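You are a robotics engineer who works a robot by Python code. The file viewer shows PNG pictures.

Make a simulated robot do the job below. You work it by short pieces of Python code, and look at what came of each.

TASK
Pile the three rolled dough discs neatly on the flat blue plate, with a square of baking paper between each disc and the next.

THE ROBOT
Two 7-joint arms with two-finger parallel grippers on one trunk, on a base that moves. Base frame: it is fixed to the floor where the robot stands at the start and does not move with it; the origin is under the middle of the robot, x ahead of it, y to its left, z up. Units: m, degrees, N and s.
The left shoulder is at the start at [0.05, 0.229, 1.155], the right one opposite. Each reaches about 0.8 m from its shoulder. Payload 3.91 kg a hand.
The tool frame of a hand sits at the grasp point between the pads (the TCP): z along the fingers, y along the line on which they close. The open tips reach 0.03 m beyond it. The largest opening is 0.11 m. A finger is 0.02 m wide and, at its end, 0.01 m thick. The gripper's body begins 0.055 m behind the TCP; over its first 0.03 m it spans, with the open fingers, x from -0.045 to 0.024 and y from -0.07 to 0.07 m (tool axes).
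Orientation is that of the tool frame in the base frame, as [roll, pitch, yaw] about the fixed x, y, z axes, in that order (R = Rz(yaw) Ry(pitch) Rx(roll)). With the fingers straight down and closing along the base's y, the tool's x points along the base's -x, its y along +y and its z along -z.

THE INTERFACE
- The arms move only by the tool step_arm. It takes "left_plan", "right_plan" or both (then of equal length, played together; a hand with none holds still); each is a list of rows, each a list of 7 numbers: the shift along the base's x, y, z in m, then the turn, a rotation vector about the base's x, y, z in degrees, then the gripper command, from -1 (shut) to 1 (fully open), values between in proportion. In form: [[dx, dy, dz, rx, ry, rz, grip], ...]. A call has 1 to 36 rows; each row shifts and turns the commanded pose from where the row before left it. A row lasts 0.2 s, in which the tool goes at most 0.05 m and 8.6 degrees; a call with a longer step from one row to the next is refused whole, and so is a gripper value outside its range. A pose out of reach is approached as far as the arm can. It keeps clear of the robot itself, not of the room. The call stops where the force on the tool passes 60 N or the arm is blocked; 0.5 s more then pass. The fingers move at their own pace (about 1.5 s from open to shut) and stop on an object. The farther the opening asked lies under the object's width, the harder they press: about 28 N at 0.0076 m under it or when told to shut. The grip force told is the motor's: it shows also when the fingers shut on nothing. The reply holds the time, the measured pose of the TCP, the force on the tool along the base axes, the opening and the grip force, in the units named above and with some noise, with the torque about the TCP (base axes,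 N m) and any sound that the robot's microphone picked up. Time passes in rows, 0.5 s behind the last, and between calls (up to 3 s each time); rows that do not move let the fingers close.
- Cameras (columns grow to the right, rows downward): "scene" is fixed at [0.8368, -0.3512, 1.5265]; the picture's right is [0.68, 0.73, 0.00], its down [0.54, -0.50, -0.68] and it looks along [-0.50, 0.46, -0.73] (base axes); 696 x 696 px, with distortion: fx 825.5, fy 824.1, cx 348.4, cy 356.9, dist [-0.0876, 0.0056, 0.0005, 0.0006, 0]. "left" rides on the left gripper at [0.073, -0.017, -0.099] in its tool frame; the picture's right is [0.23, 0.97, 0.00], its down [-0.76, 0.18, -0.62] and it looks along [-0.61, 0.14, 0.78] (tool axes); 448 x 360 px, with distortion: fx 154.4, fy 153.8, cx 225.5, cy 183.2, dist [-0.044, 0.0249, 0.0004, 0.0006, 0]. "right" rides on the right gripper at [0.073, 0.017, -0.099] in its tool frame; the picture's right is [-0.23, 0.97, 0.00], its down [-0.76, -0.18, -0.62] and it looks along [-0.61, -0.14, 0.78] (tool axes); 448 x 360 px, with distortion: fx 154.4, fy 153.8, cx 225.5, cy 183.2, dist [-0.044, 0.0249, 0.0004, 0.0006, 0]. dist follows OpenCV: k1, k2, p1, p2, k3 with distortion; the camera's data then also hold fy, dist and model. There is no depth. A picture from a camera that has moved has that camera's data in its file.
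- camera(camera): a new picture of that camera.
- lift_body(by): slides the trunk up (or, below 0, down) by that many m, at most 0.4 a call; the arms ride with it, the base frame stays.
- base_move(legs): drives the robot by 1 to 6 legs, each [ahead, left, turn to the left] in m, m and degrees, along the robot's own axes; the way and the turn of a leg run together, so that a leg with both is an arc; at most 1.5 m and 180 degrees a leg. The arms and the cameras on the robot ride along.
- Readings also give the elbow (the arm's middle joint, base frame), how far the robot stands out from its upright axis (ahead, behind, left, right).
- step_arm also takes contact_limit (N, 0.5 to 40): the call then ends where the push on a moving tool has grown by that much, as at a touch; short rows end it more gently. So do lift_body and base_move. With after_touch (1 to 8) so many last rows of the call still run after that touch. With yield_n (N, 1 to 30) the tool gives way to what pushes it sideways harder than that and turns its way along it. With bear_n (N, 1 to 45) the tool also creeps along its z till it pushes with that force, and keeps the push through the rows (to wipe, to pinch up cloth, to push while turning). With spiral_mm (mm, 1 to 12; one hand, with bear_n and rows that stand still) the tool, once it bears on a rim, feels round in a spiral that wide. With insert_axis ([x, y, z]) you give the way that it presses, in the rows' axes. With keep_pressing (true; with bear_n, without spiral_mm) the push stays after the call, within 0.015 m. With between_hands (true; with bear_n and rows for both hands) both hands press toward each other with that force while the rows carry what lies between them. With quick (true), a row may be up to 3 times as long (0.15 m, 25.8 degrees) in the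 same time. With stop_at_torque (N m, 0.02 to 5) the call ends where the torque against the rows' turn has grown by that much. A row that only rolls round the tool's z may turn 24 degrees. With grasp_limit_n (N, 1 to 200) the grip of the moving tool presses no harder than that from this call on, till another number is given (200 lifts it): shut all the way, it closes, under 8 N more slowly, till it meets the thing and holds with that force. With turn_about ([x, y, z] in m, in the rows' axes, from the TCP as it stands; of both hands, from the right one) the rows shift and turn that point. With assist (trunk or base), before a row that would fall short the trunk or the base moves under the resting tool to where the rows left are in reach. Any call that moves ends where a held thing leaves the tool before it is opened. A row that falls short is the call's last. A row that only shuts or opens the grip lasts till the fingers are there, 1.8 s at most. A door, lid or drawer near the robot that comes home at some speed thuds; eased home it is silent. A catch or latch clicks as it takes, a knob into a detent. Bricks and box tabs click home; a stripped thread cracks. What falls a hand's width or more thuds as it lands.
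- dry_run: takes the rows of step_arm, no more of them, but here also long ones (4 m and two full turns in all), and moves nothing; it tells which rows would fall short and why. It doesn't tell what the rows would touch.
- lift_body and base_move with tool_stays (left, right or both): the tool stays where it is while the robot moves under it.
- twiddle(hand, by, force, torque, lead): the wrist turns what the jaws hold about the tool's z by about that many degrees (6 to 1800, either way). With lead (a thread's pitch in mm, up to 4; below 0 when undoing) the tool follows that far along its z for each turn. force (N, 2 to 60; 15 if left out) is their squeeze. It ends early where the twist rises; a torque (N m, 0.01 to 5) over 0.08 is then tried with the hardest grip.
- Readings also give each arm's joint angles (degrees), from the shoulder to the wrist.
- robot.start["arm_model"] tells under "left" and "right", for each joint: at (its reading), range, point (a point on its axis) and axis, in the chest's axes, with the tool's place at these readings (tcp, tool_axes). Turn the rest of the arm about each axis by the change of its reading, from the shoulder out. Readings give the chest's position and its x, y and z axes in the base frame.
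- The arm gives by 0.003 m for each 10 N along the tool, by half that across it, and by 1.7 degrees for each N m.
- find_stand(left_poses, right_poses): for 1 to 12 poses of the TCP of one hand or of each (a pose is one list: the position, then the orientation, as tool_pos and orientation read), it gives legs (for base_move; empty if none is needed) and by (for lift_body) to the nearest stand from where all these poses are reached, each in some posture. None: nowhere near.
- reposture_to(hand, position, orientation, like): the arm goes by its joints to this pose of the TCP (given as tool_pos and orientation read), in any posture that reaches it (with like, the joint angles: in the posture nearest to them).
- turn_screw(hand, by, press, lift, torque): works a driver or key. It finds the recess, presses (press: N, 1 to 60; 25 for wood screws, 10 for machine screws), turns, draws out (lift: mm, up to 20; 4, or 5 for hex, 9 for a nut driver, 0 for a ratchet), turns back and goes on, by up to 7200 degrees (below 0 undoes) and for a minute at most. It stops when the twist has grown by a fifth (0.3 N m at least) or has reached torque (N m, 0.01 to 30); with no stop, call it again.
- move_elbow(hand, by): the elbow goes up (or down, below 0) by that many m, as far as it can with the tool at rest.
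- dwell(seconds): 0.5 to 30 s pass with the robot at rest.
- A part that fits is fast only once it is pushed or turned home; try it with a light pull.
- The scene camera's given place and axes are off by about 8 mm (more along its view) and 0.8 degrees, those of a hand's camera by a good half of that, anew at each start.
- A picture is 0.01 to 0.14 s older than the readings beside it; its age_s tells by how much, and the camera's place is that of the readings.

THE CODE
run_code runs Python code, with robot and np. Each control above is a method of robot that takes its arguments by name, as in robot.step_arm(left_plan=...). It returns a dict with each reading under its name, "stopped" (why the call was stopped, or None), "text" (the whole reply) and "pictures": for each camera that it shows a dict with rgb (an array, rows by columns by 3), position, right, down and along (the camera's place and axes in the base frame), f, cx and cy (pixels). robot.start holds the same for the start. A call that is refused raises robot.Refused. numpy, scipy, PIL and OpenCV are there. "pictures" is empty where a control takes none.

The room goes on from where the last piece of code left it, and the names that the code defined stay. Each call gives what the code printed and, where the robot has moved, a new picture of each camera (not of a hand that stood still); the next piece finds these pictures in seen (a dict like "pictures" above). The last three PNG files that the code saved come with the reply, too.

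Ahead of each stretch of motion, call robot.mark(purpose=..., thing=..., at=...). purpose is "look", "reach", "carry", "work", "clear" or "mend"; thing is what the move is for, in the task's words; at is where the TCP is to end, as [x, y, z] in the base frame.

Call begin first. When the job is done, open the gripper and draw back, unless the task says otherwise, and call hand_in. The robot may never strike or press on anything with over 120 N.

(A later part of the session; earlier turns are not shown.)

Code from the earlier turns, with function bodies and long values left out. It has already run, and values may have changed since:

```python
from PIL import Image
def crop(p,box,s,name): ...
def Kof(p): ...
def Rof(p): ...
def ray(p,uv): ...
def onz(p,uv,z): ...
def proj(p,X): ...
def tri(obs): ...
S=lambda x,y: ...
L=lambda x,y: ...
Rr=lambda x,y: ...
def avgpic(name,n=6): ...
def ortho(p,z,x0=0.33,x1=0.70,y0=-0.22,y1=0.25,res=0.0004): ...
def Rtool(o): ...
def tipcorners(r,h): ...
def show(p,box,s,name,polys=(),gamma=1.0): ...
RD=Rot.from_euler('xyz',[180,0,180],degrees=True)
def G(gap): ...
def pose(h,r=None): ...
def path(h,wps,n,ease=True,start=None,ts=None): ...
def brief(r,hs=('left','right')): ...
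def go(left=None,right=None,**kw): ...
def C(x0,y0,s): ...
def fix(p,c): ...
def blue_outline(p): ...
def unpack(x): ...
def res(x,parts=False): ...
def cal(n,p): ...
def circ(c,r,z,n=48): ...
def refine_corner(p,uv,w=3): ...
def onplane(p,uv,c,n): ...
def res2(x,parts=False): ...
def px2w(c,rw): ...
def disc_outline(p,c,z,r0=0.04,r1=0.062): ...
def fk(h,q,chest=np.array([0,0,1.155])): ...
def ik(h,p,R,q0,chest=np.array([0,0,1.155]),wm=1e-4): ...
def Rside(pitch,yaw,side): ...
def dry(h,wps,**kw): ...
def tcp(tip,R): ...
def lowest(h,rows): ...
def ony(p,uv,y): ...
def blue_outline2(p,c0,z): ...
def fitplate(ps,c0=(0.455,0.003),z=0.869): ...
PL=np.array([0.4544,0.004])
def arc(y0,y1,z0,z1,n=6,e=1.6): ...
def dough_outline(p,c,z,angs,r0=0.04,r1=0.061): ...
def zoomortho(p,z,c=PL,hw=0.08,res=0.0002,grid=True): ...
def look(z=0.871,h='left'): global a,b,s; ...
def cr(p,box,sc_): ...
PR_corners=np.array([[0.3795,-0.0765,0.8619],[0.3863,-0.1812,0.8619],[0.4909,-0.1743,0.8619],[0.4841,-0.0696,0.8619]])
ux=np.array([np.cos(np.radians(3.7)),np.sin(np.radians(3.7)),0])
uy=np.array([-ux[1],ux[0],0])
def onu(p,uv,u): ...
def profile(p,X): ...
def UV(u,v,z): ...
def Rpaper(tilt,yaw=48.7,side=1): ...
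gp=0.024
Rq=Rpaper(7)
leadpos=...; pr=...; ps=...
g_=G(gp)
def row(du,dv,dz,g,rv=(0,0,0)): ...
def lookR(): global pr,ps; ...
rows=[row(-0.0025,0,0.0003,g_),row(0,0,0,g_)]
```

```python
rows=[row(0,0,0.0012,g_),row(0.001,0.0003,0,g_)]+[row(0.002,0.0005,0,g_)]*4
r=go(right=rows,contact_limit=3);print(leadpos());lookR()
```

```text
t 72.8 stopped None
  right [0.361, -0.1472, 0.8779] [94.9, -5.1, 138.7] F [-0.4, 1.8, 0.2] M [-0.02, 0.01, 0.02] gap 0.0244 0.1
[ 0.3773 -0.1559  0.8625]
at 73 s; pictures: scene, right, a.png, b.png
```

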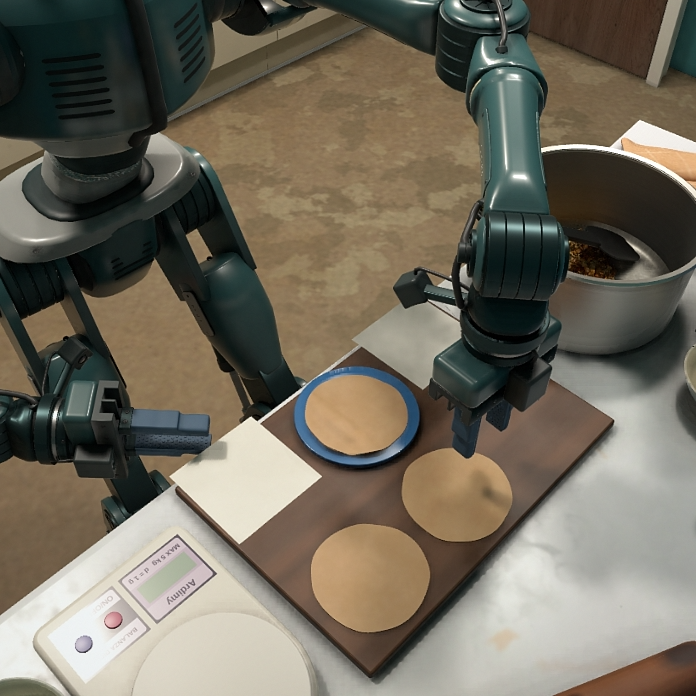

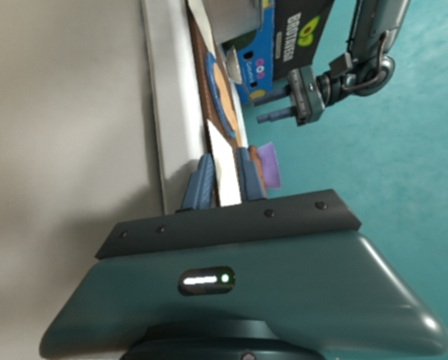

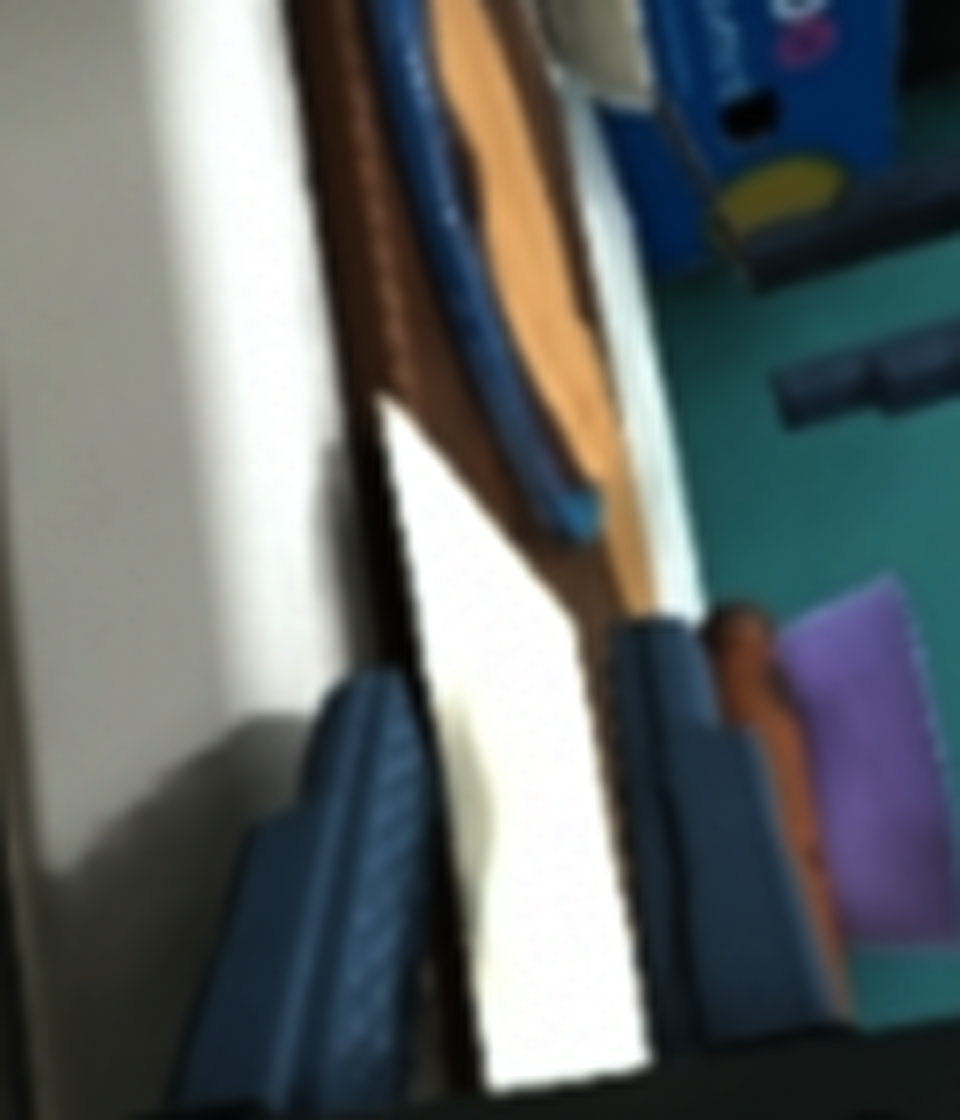

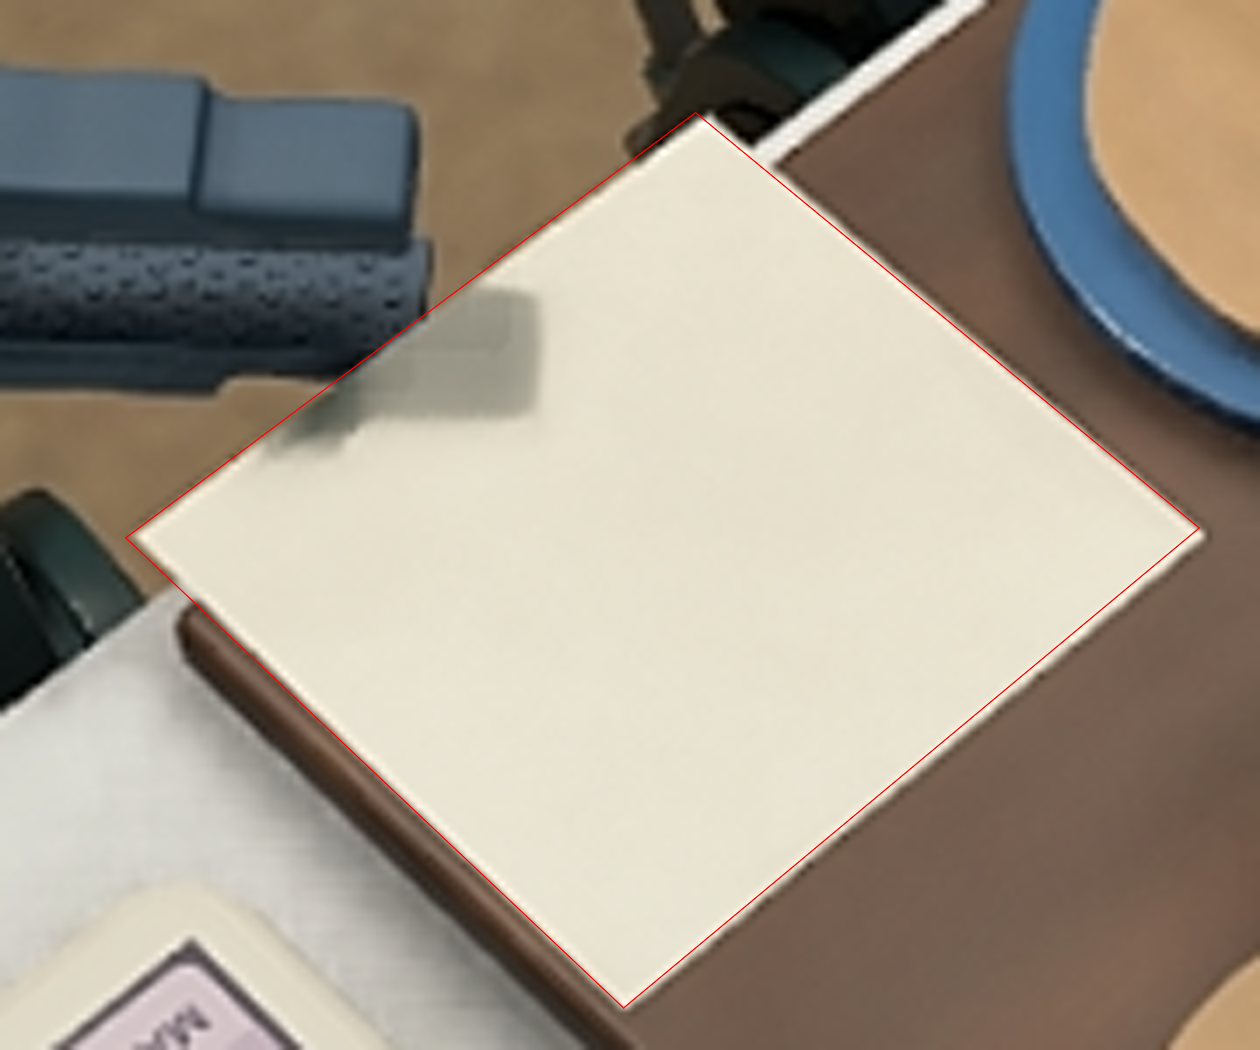

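```python
r=go(right=[row(0,0,-0.0004,g_)]*7,contact_limit=1.5);print(leadpos())
r=go(right=[row(0.002,0.0003,0,g_)]*2,contact_limit=6);print(leadpos());lookR()
```

```text
t 74.2 stopped stopped in row 5 (right hand): the force on the tool changed by as much as was asked; the commanded pose now lies on the row's line, as far along as the tool got
  right [0.3612, -0.1477, 0.8759] [94.9, -5.1, 138.7] F [0.2, -1.0, 0.9] M [0.0, 0.0, 0.02] gap 0.0241 0.0
[ 0.3775 -0.1564  0.8605]
t 75.0 stopped None
  right [0.3659, -0.1466, 0.8746] [94.9, -5.1, 138.7] F [-0.9, -0.4, 0.6] M [0.02, 0.03, 0.01] gap 0.0241 0.1
[ 0.3822 -0.1556  0.8592]
at 75 s; pictures: scene, right, a.png, b.png
```

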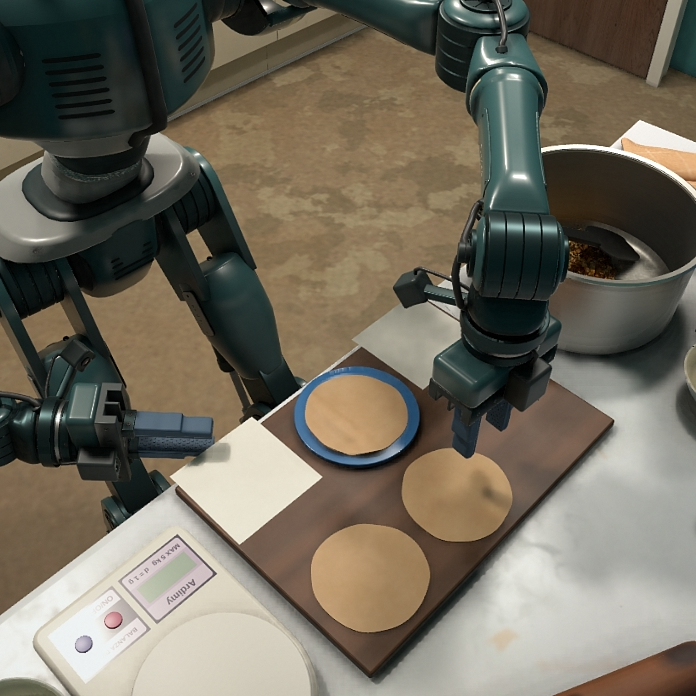

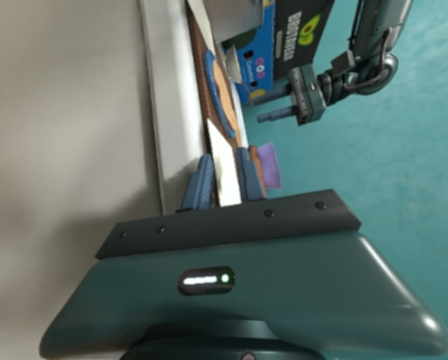

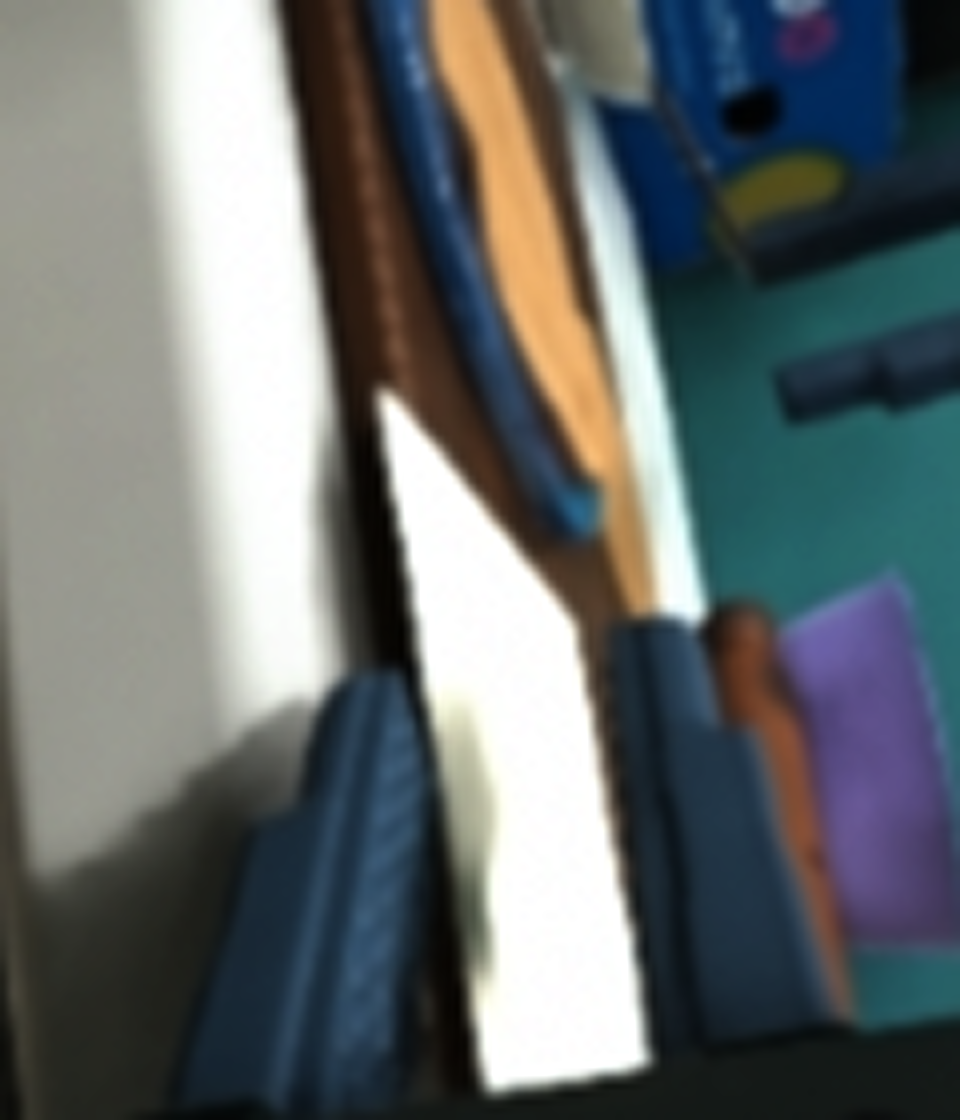

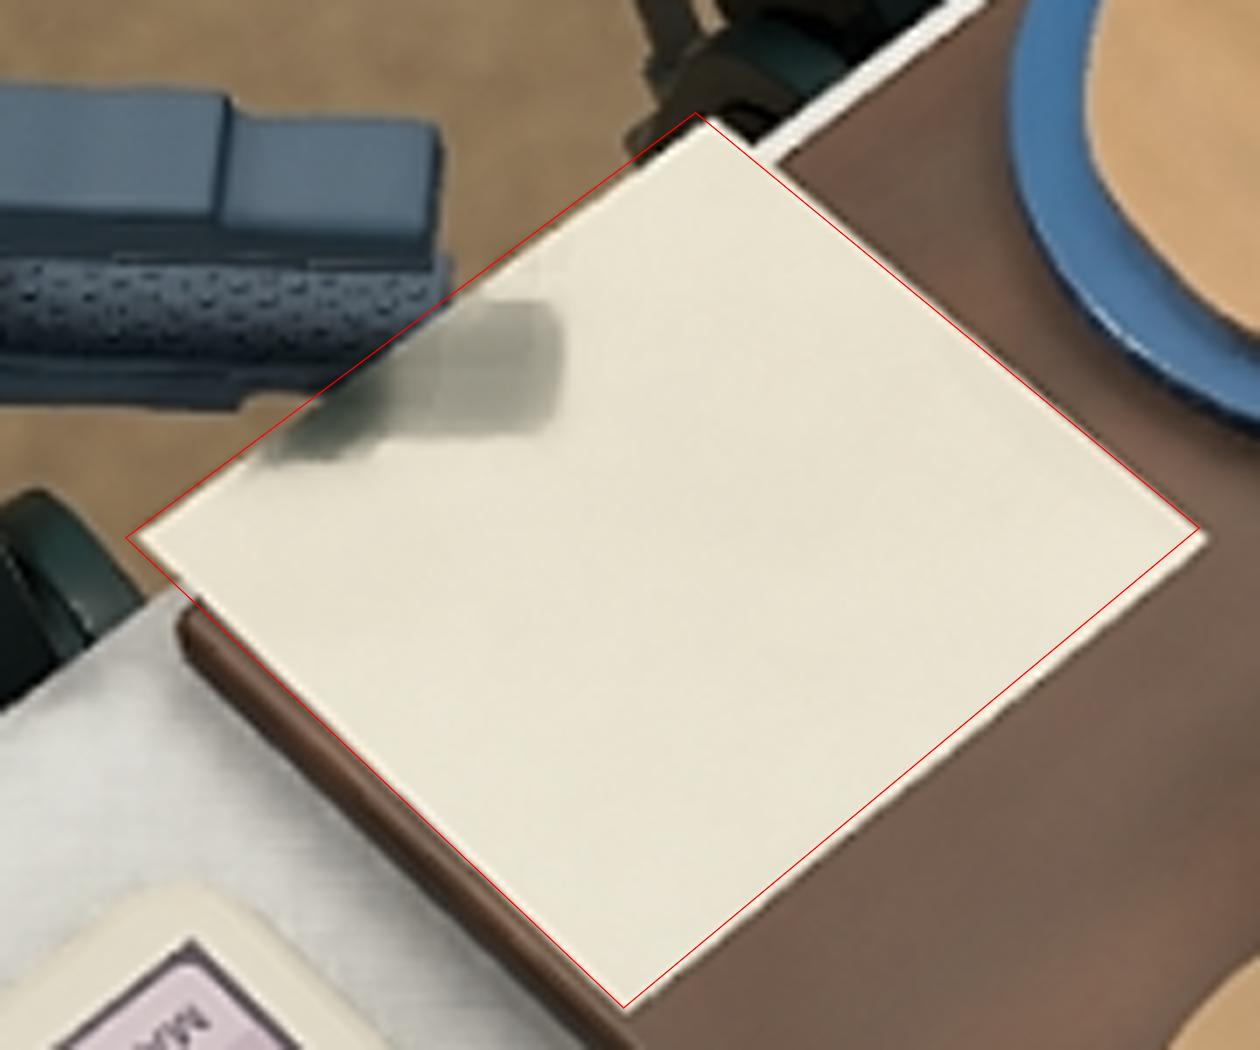

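```python
r=go(right=[row(0.0015,0.0003,0,g_)]*3,contact_limit=5);print(leadpos())
rows=[row(0,0,0.001,G(0.018)),row(0,0,0.0005,G(0.011)),row(0,0,0,G(0.005)),row(0,0,0,-1),row(0,0,0,-1)]
r=go(right=rows,grasp_limit_n=8);lookR()
```

```text
t 75.8 stopped None
  right [0.3699, -0.1456, 0.8766] [94.9, -5.1, 138.7] F [0.9, -0.4, 0.4] M [-0.02, -0.01, 0.03] gap 0.0245 0.0
[ 0.3863 -0.1549  0.8612]
t 77.9 stopped None
  right [0.3697, -0.1458, 0.8775] [95.0, -4.9, 138.7] F [-0.5, -0.4, -0.4] M [0.01, 0.0, 0.02] gap 0.0013 8.5
  ! left_mean force: [0.1, 0.16, -0.06]
  ! right_mean force: [-0.23, -0.14, -0.1]
at 78 s; pictures: scene, right, a.png, b.png
```

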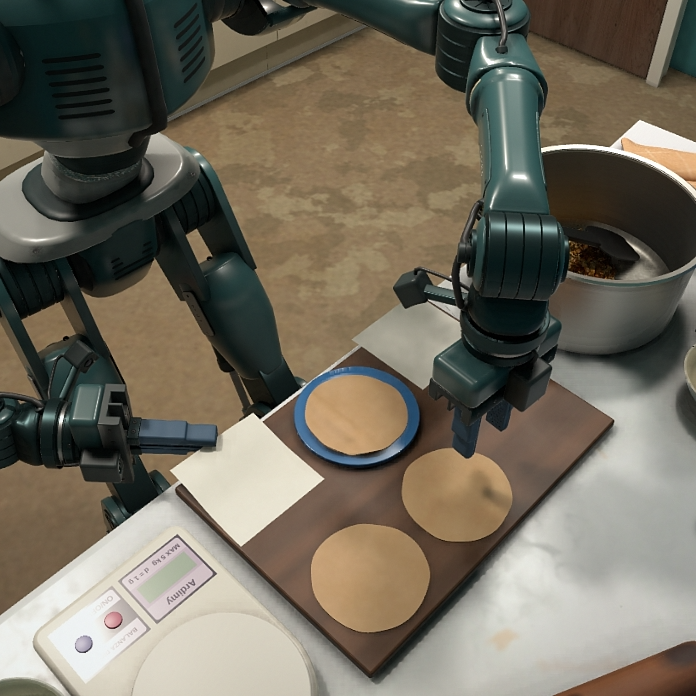

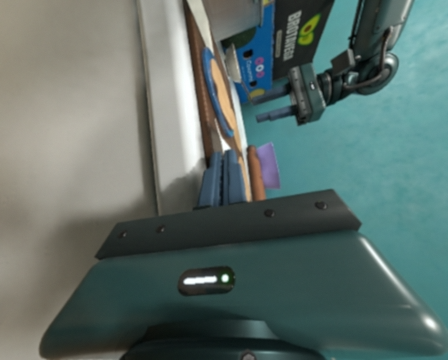

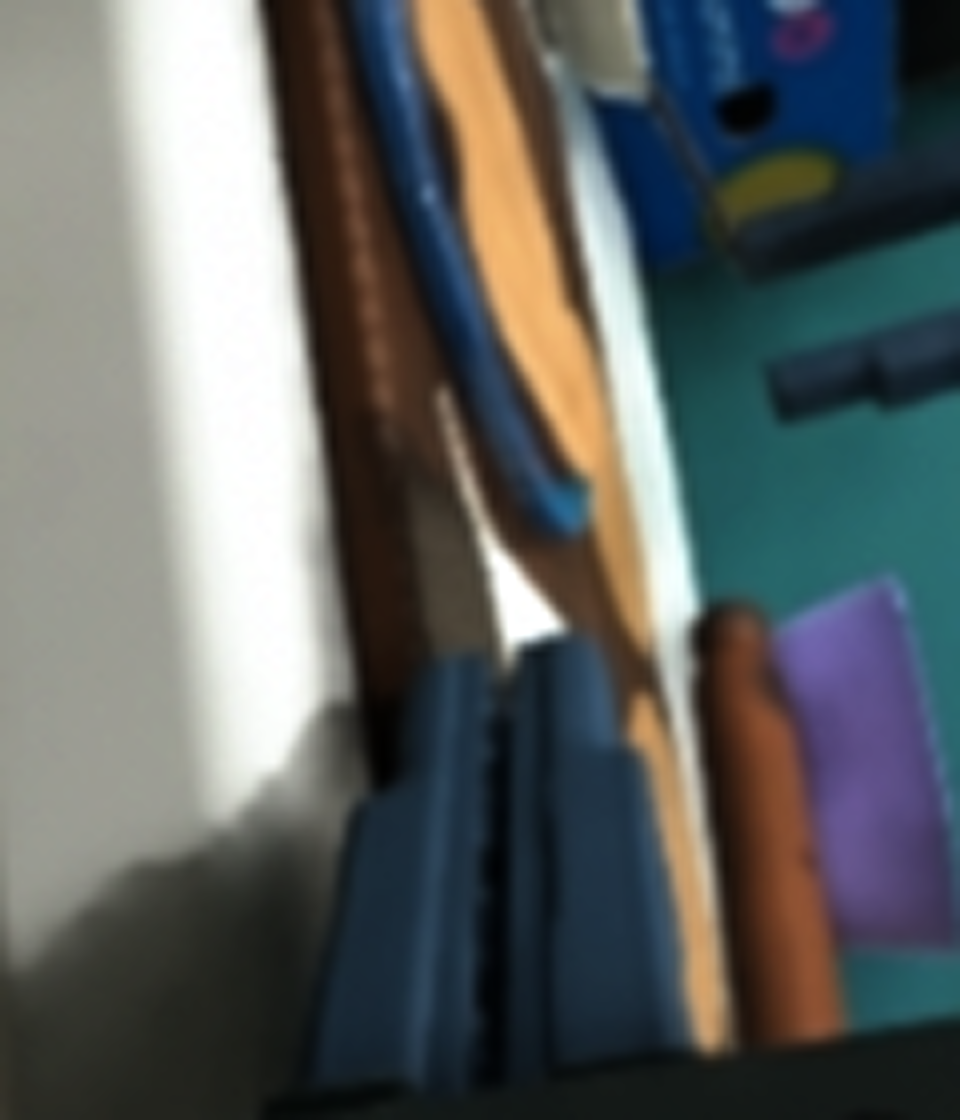

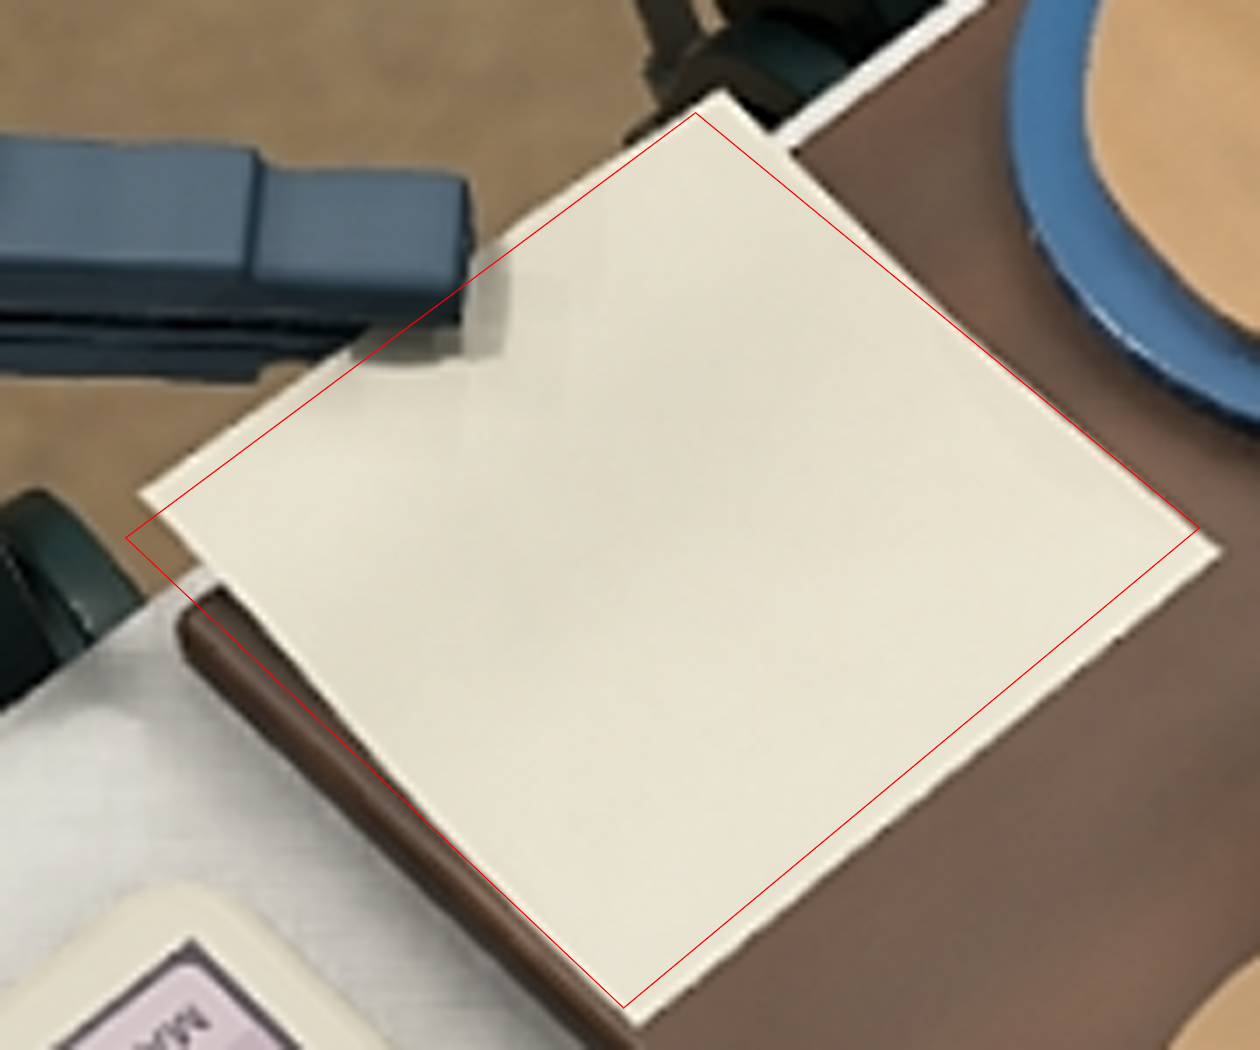

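```python
lead0=np.array([-0.01,0,0.03])
pu,pv=np.r_[PL,0]@ux,np.r_[PL,0]@uy;print(pu,pv,leadpos(ld=lead0))
def dry2(h,wps,g=-1):
    p0,R0=pose(h);rows=[]
    for p,R in wps:
        rows.append(list(map(float,np.r_[np.array(p)-p0,(R*R0.inv()).as_rotvec(degrees=True),g])));p0,R0=np.array(p),R
    return robot.dry_run(**{h+'_plan':rows})['text']
def at(u,v,z,R,ld=None): return (UV(u,v,z)-R.apply(lead0 if ld is None else ld),R)
for tilt in (7,15,25,35):
    R_=Rpaper(tilt)
    print(tilt,dry2('right',[at(0.39,-0.15,0.95,Rq),at(pu-0.02,pv,0.96,Rq),at(pu-0.043,pv,0.885,R_),at(pu-0.07,pv-0.01,0.885,R_)])[:200])
robot.mark(purpose='carry',thing='first square of baking paper',at=at(pu-0.043,pv,0.885,Rq)[0].round(4).tolist())
p0,R0=pose('right')
Rp=path('right',[(p0+UV(0.002,0,0.035),Rq,-1),(p0+UV(0.012,0.012,0.085),Rq,-1)],9)
r=go(right=Rp);print(leadpos(ld=lead0),r['right_joint angles'])
pr=cal('right',avgpic('right',3));ps=cal('scene',avgpic('scene',3));pl_=cal('left',avgpic('left',2))
show(pr,(110,50,290,210),6,'a.png',[],1.4)
show(ps,(130,340,350,540),5,'b.png',[],1.0)
```

```text
0.45371098617589 -0.02533181839705539 [ 0.3875 -0.1551  0.874 ]
7 every row is in reach
15 every row is in reach
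25 every row is in reach
35 every row is in reach
t 80.0 stopped None
  right [0.3818, -0.1338, 0.9629] [95.0, -4.8, 138.2] F [0.1, -0.7, 0.1] M [-0.01, 0.01, -0.01] gap 0.0013 9.3
[ 0.4005 -0.1442  0.9595] [-15.5, 44.0, -11.5, 133.3, -103.7, 20.0, -123.0]
at 80 s; pictures: scene, right, a.png, b.png
```

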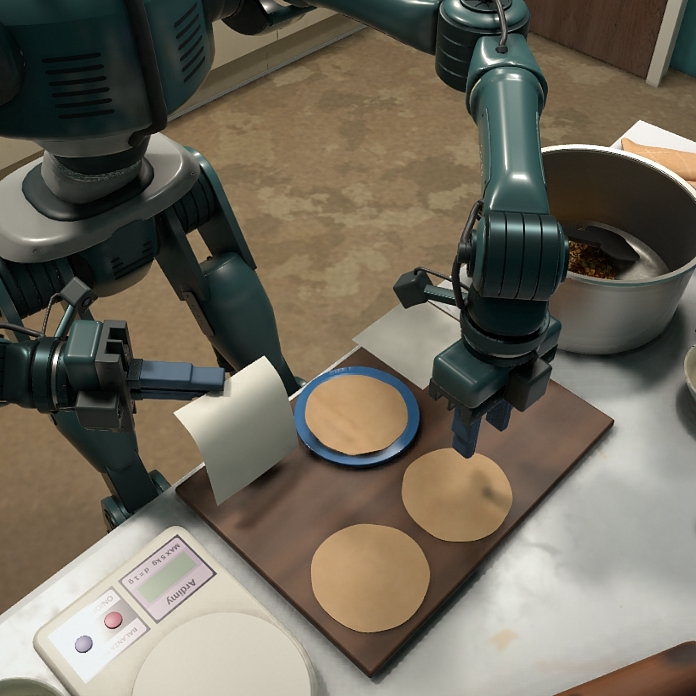

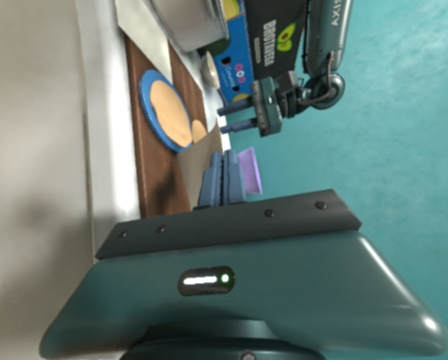

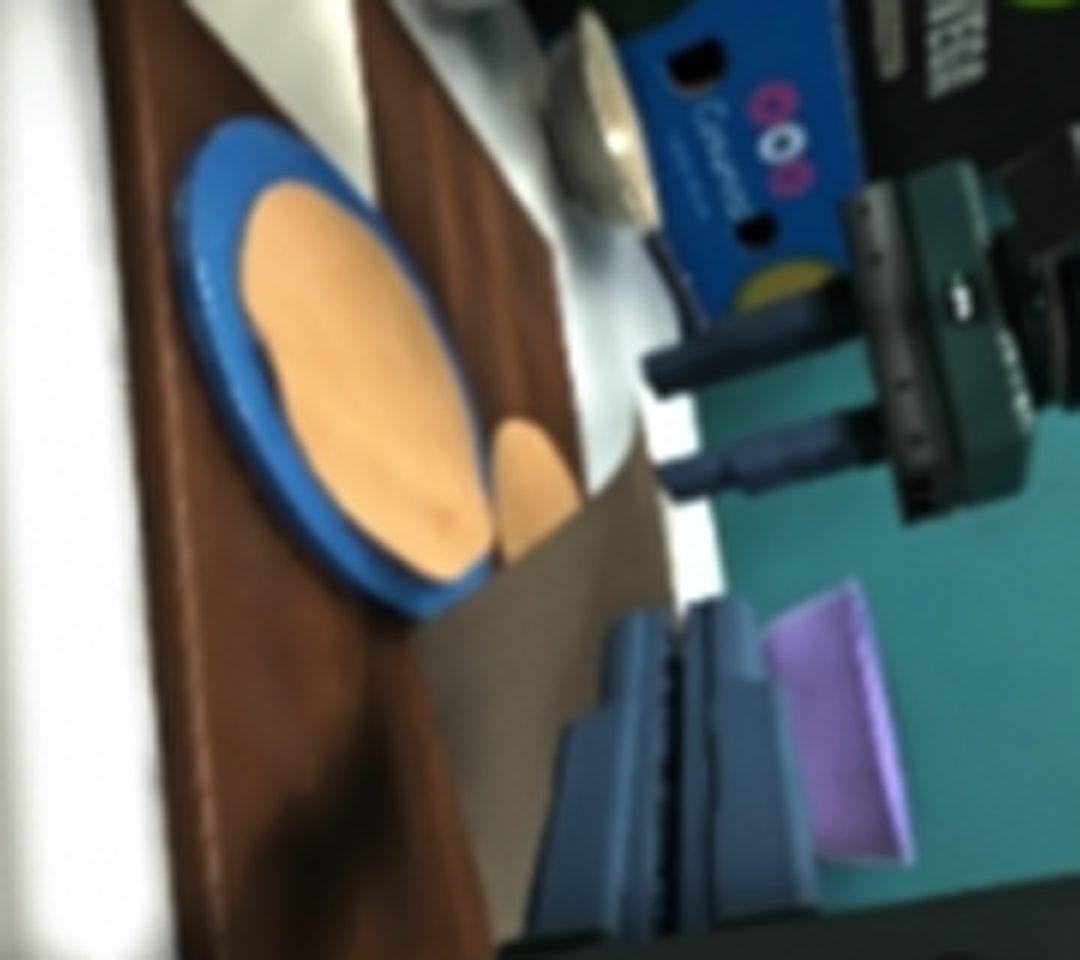

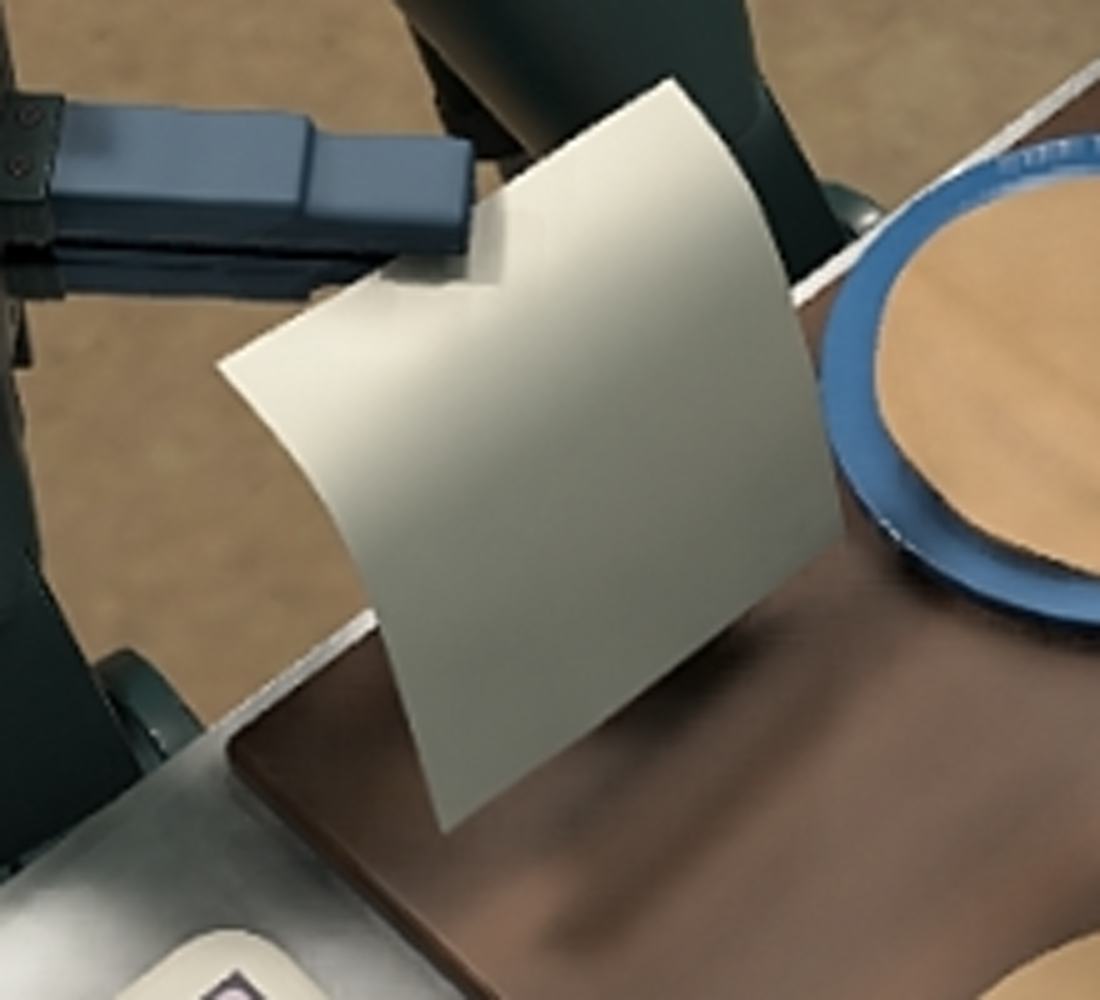

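```python
sb=C(130,340,5);ra=C(110,50,6)
def uvz(X): X=np.atleast_2d(X);return np.c_[X@ux,X@uy,X[:,2]]
def onv(p,uv,v):
    d=ray(p,uv);o=p['position'];return o+d*((v-o@uy)/(d@uy))[:,None]
X,e=tri([(ps,sb(843,541)),(pr,ra(415,628))]);print('far-left',uvz(X),e)
X,e=tri([(ps,sb(671,77)),(pr,ra(645,402))]);print('near-left',uvz(X),e)
lv=leadpos(ld=lead0);print(lv)
print('left edge',uvz(onv(ps,[sb(671,77),sb(843,541)],lv[1]+0.0553)))
print('right edge',uvz(onv(ps,[sb(217,366),sb(445,833)],lv[1]-0.0497)))
ro=dough_outline(ps,PL,0.871,np.arange(0,360,10),0.044,0.059);F=np.fft.rfft(ro)/18;print('disc1 centre off',F[1].real,-F[1].imag,ro.mean())
```

```text
far-left [[ 0.4484 -0.1002  0.8785]] [array([ 0.7, -1. ]), array([-0.2,  0.7])]
near-left [[ 0.3955 -0.0902  0.9613]] [array([-0.1,  0.4]), array([ 0.2, -0.4])]
[ 0.4005 -0.1442  0.9595]
left edge [[ 0.394  -0.0889  0.9597]
 [ 0.4339 -0.0889  0.8519]]
right edge [[ 0.3939 -0.1939  0.9673]
 [ 0.4372 -0.1939  0.8654]]
disc1 centre off 0.0005987101230688437 -0.0013185717955194578 0.05194444444444443
at 80 s; pictures: none, as the robot has not moved
```

```python
vl=pv-0.001-0.002
uf=0.509
w=[at(0.43,-0.09,0.966,Rq),at(0.459,vl+0.002,0.962,Rq),at(0.461,vl+0.004,0.951,Rq)]
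for ang,rad,tl in ((48,0.094,13),(36,0.095,19),(22,0.097,23),(8.5,0.100,25)):
    w.append(at(uf-rad*np.cos(np.radians(ang)),vl+(0.002 if ang>30 else 0),0.871+rad*np.sin(np.radians(ang)),Rpaper(tl)))
Rp=path('right',[(p,R,-1) for p,R in w],26,ts=[0.2,0.42,0.52,0.63,0.75,0.87,1])
print(np.array(lowest('right',Rp)))
t=robot.dry_run(right_plan=Rp)['text'];print(t)
def sqr(c,z,h=0.0525): return np.array([np.r_[c,z]+a*h*ux+b*h*uy for a,b in((-1,1),(-1,-1),(1,-1),(1,1))])
def lookP(h='right',z=0.873):
    global pr,ps
    pr=cal(h,avgpic(h,3));ps=cal('scene',avgpic('scene',3))
    show(pr,(130,60,310,220),6,'a.png',[],1.4)
    show(ps,(250,320,450,490),6,'b.png',[sqr(PL+[0.0005,-0.001],z)],1.0)
if t.startswith('every'):
    r=go(right=Rp);print(leadpos(ld=lead0));lookP()
```

```text
[0.895 0.896 0.898 0.899 0.9   0.901 0.901 0.901 0.9   0.899 0.898 0.895 0.888 0.884 0.882 0.879 0.876 0.872 0.867 0.861 0.856 0.851 0.869 0.865
 0.861 0.859]
every row is in reach
t 85.9 stopped None
  right [0.3849, -0.0175, 0.896] [108.0, -17.9, 136.0] F [0.2, -0.1, 0.0] M [-0.02, -0.04, 0.01] gap 0.0013 8.7
[ 0.4086 -0.028   0.8841]
at 86 s; pictures: scene, right, a.png, b.png
```

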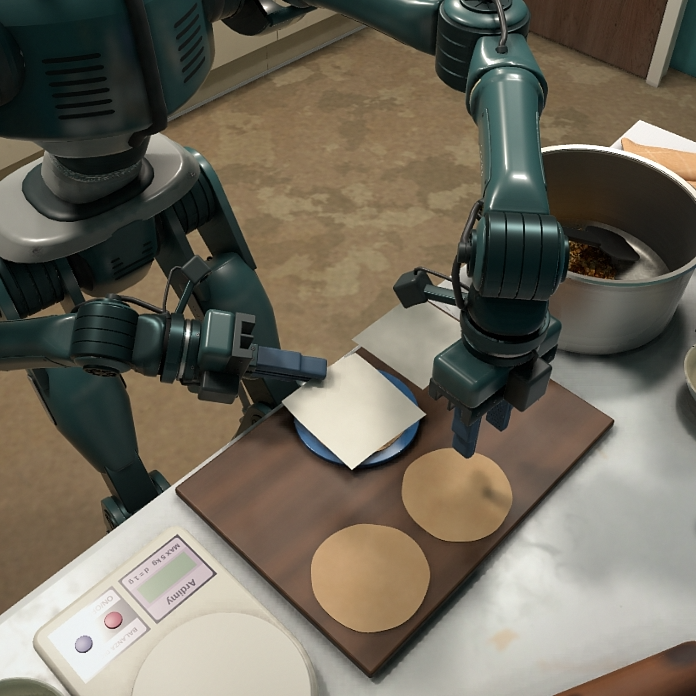

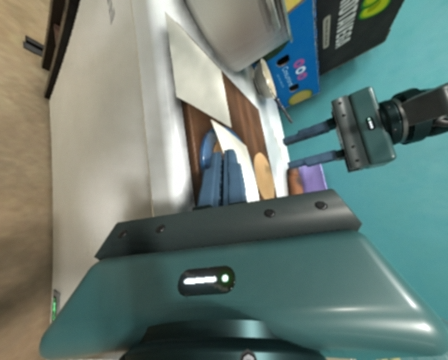

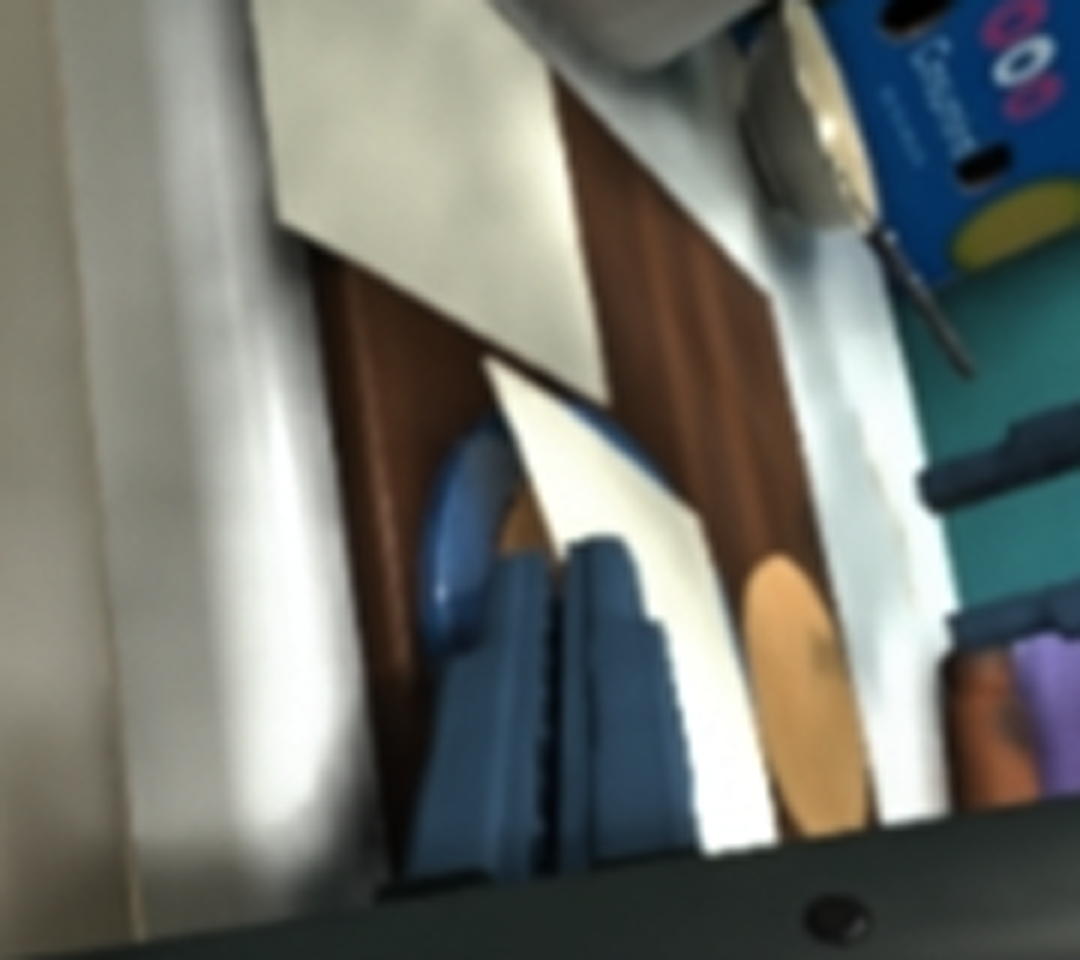

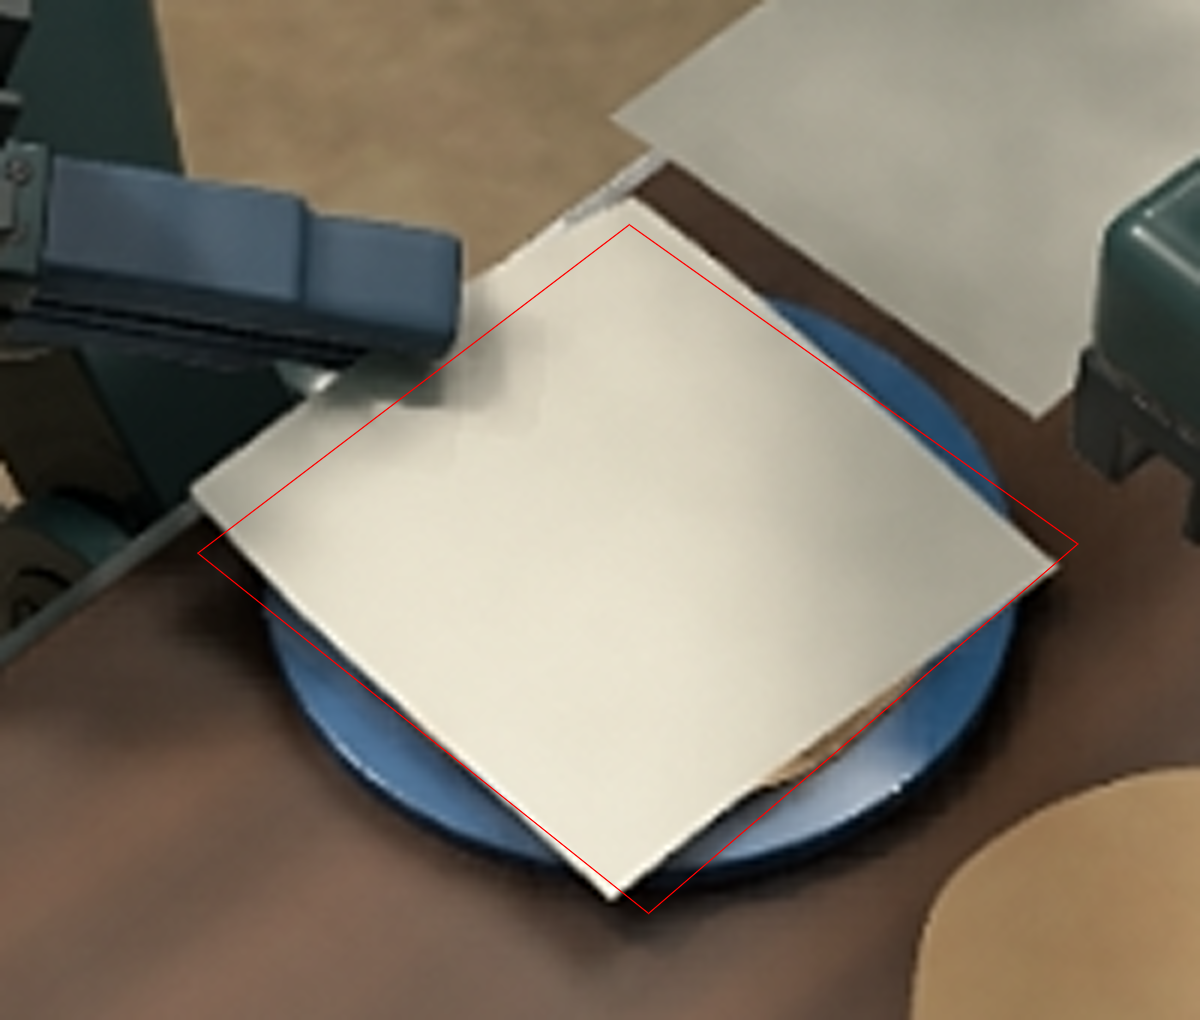

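```python
sb=C(250,320,6);ra=C(130,60,6)
cen=np.array([pu,pv,0])
print('far-left',uvz(tri([(ps,sb(1058,570)),(pr,ra(699,515))])[0])-cen,'near-left',uvz(tri([(ps,sb(634,197)),(pr,ra(484,355))])[0])-cen)
print(uvz(onz(ps,[sb(1058,570),sb(612,900),sb(835,735),sb(850,742)],0.872))-cen)
print(uvz(onz(ps,[sb(634,197),sb(190,490)],0.884))-cen)
Image.fromarray(zoomortho(ps,0.872)).save('a.png')
```

```text
far-left [[0.0526 0.0481 0.8701]] near-left [[-0.0515  0.0524  0.8805]]
[[ 0.0538  0.0455  0.872 ]
 [ 0.0466 -0.0552  0.872 ]
 [ 0.0501 -0.0063  0.872 ]
 [ 0.0528 -0.0056  0.872 ]]
[[-0.049   0.0495  0.884 ]
 [-0.0559 -0.0508  0.884 ]]
at 86 s; pictures: a.png
```

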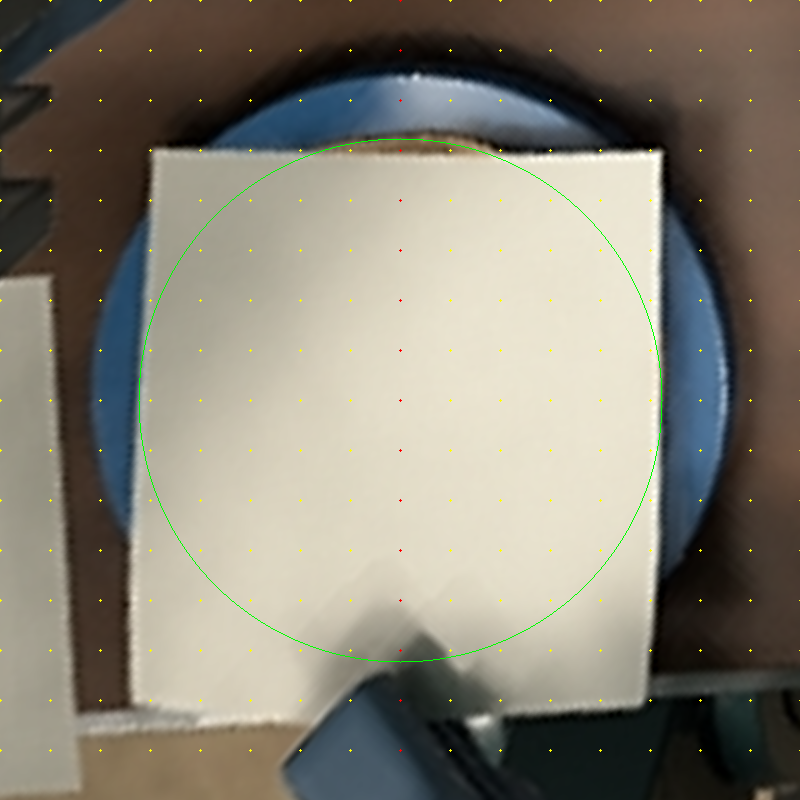

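```python
r=go(right=[[0.0014,0,0.0003,0,0,0,-1]]*2)
robot.mark(purpose='clear',thing='first square of baking paper',at=(pose('right')[0]+UV(-0.035,-0.02,0.005)).round(4).tolist())
go8=G(0.009)
rows=[row(0.0008,0,0.002,G(0.005)),row(0.0008,0,0.002,go8),row(0,0,0,go8),row(-0.004,-0.001,0,go8),row(-0.007,-0.003,0,go8),row(-0.01,-0.006,0.001,go8),row(-0.008,-0.007,0.002,go8)]
r=go(right=rows,grasp_limit_n=200);lookP();Image.fromarray(zoomortho(ps,0.872)).save('c.png')
vL=(np.array([0.3703,0.0739,0])@uy+np.array([0.3637,0.1785,0])@uy)/2;uL=(np.array([0.3703,0.0739,0])@ux+np.array([0.3637,0.1785,0])@ux)/2
print(uL,vL)
for yaw in (48.7,55):
    R_=Rpaper(5,yaw)
    print(yaw,dry2('right',[at(0.36,0.0,0.89,R_),at(0.364,vL,0.872,R_),at(0.386,vL,0.872,R_),at(0.39,vL,0.96,R_)])[:250])
print(dry2('left',[((0.593,-0.082,0.893),RD),((0.585,-0.082,0.965),RD)])[:300])
```

```text
t 86.7 stopped None
  right [0.3879, -0.0157, 0.8966] [108.2, -17.8, 135.9] F [0.1, 0.7, -0.1] M [0.01, 0.0, -0.01] gap 0.0013 9.0
t 88.4 stopped None
  right [0.3612, -0.0343, 0.9047] [108.2, -17.8, 135.9] F [0.1, 0.2, 0.5] M [-0.01, 0.01, 0.02] gap 0.0091 0.0
0.374379009207413 0.10225359389711342
48.7 right hand would fall short: row 2, 3, 4 (row 2: the arm would meet the robot's body; short by 0.09 m and 0.0 degrees; another posture of the arm reaches the last pose; with assist the robot looks for a place from which the rows are in reach)
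55 right hand would fall short: row 2 (row 2: the arm would meet the robot's body; short by 0.022 m and 0.0 degrees; another posture of the arm reaches the last pose; with assist the robot looks for a place from which the rows are in reach)
left hand would fall short: row 1, 2 (row 1: joint 2 at its end (1 is at the shoulder); short by 0.032 m and 0.0 degrees; no clear posture reaches the last pose from here; it does with the base 0.1 m ahead and 0.0 to the left; it does with the tool turned by [0.0, -30.0, 0.0] degrees about the base
at 88 s; pictures: scene, right, a.png, b.png, c.png
```

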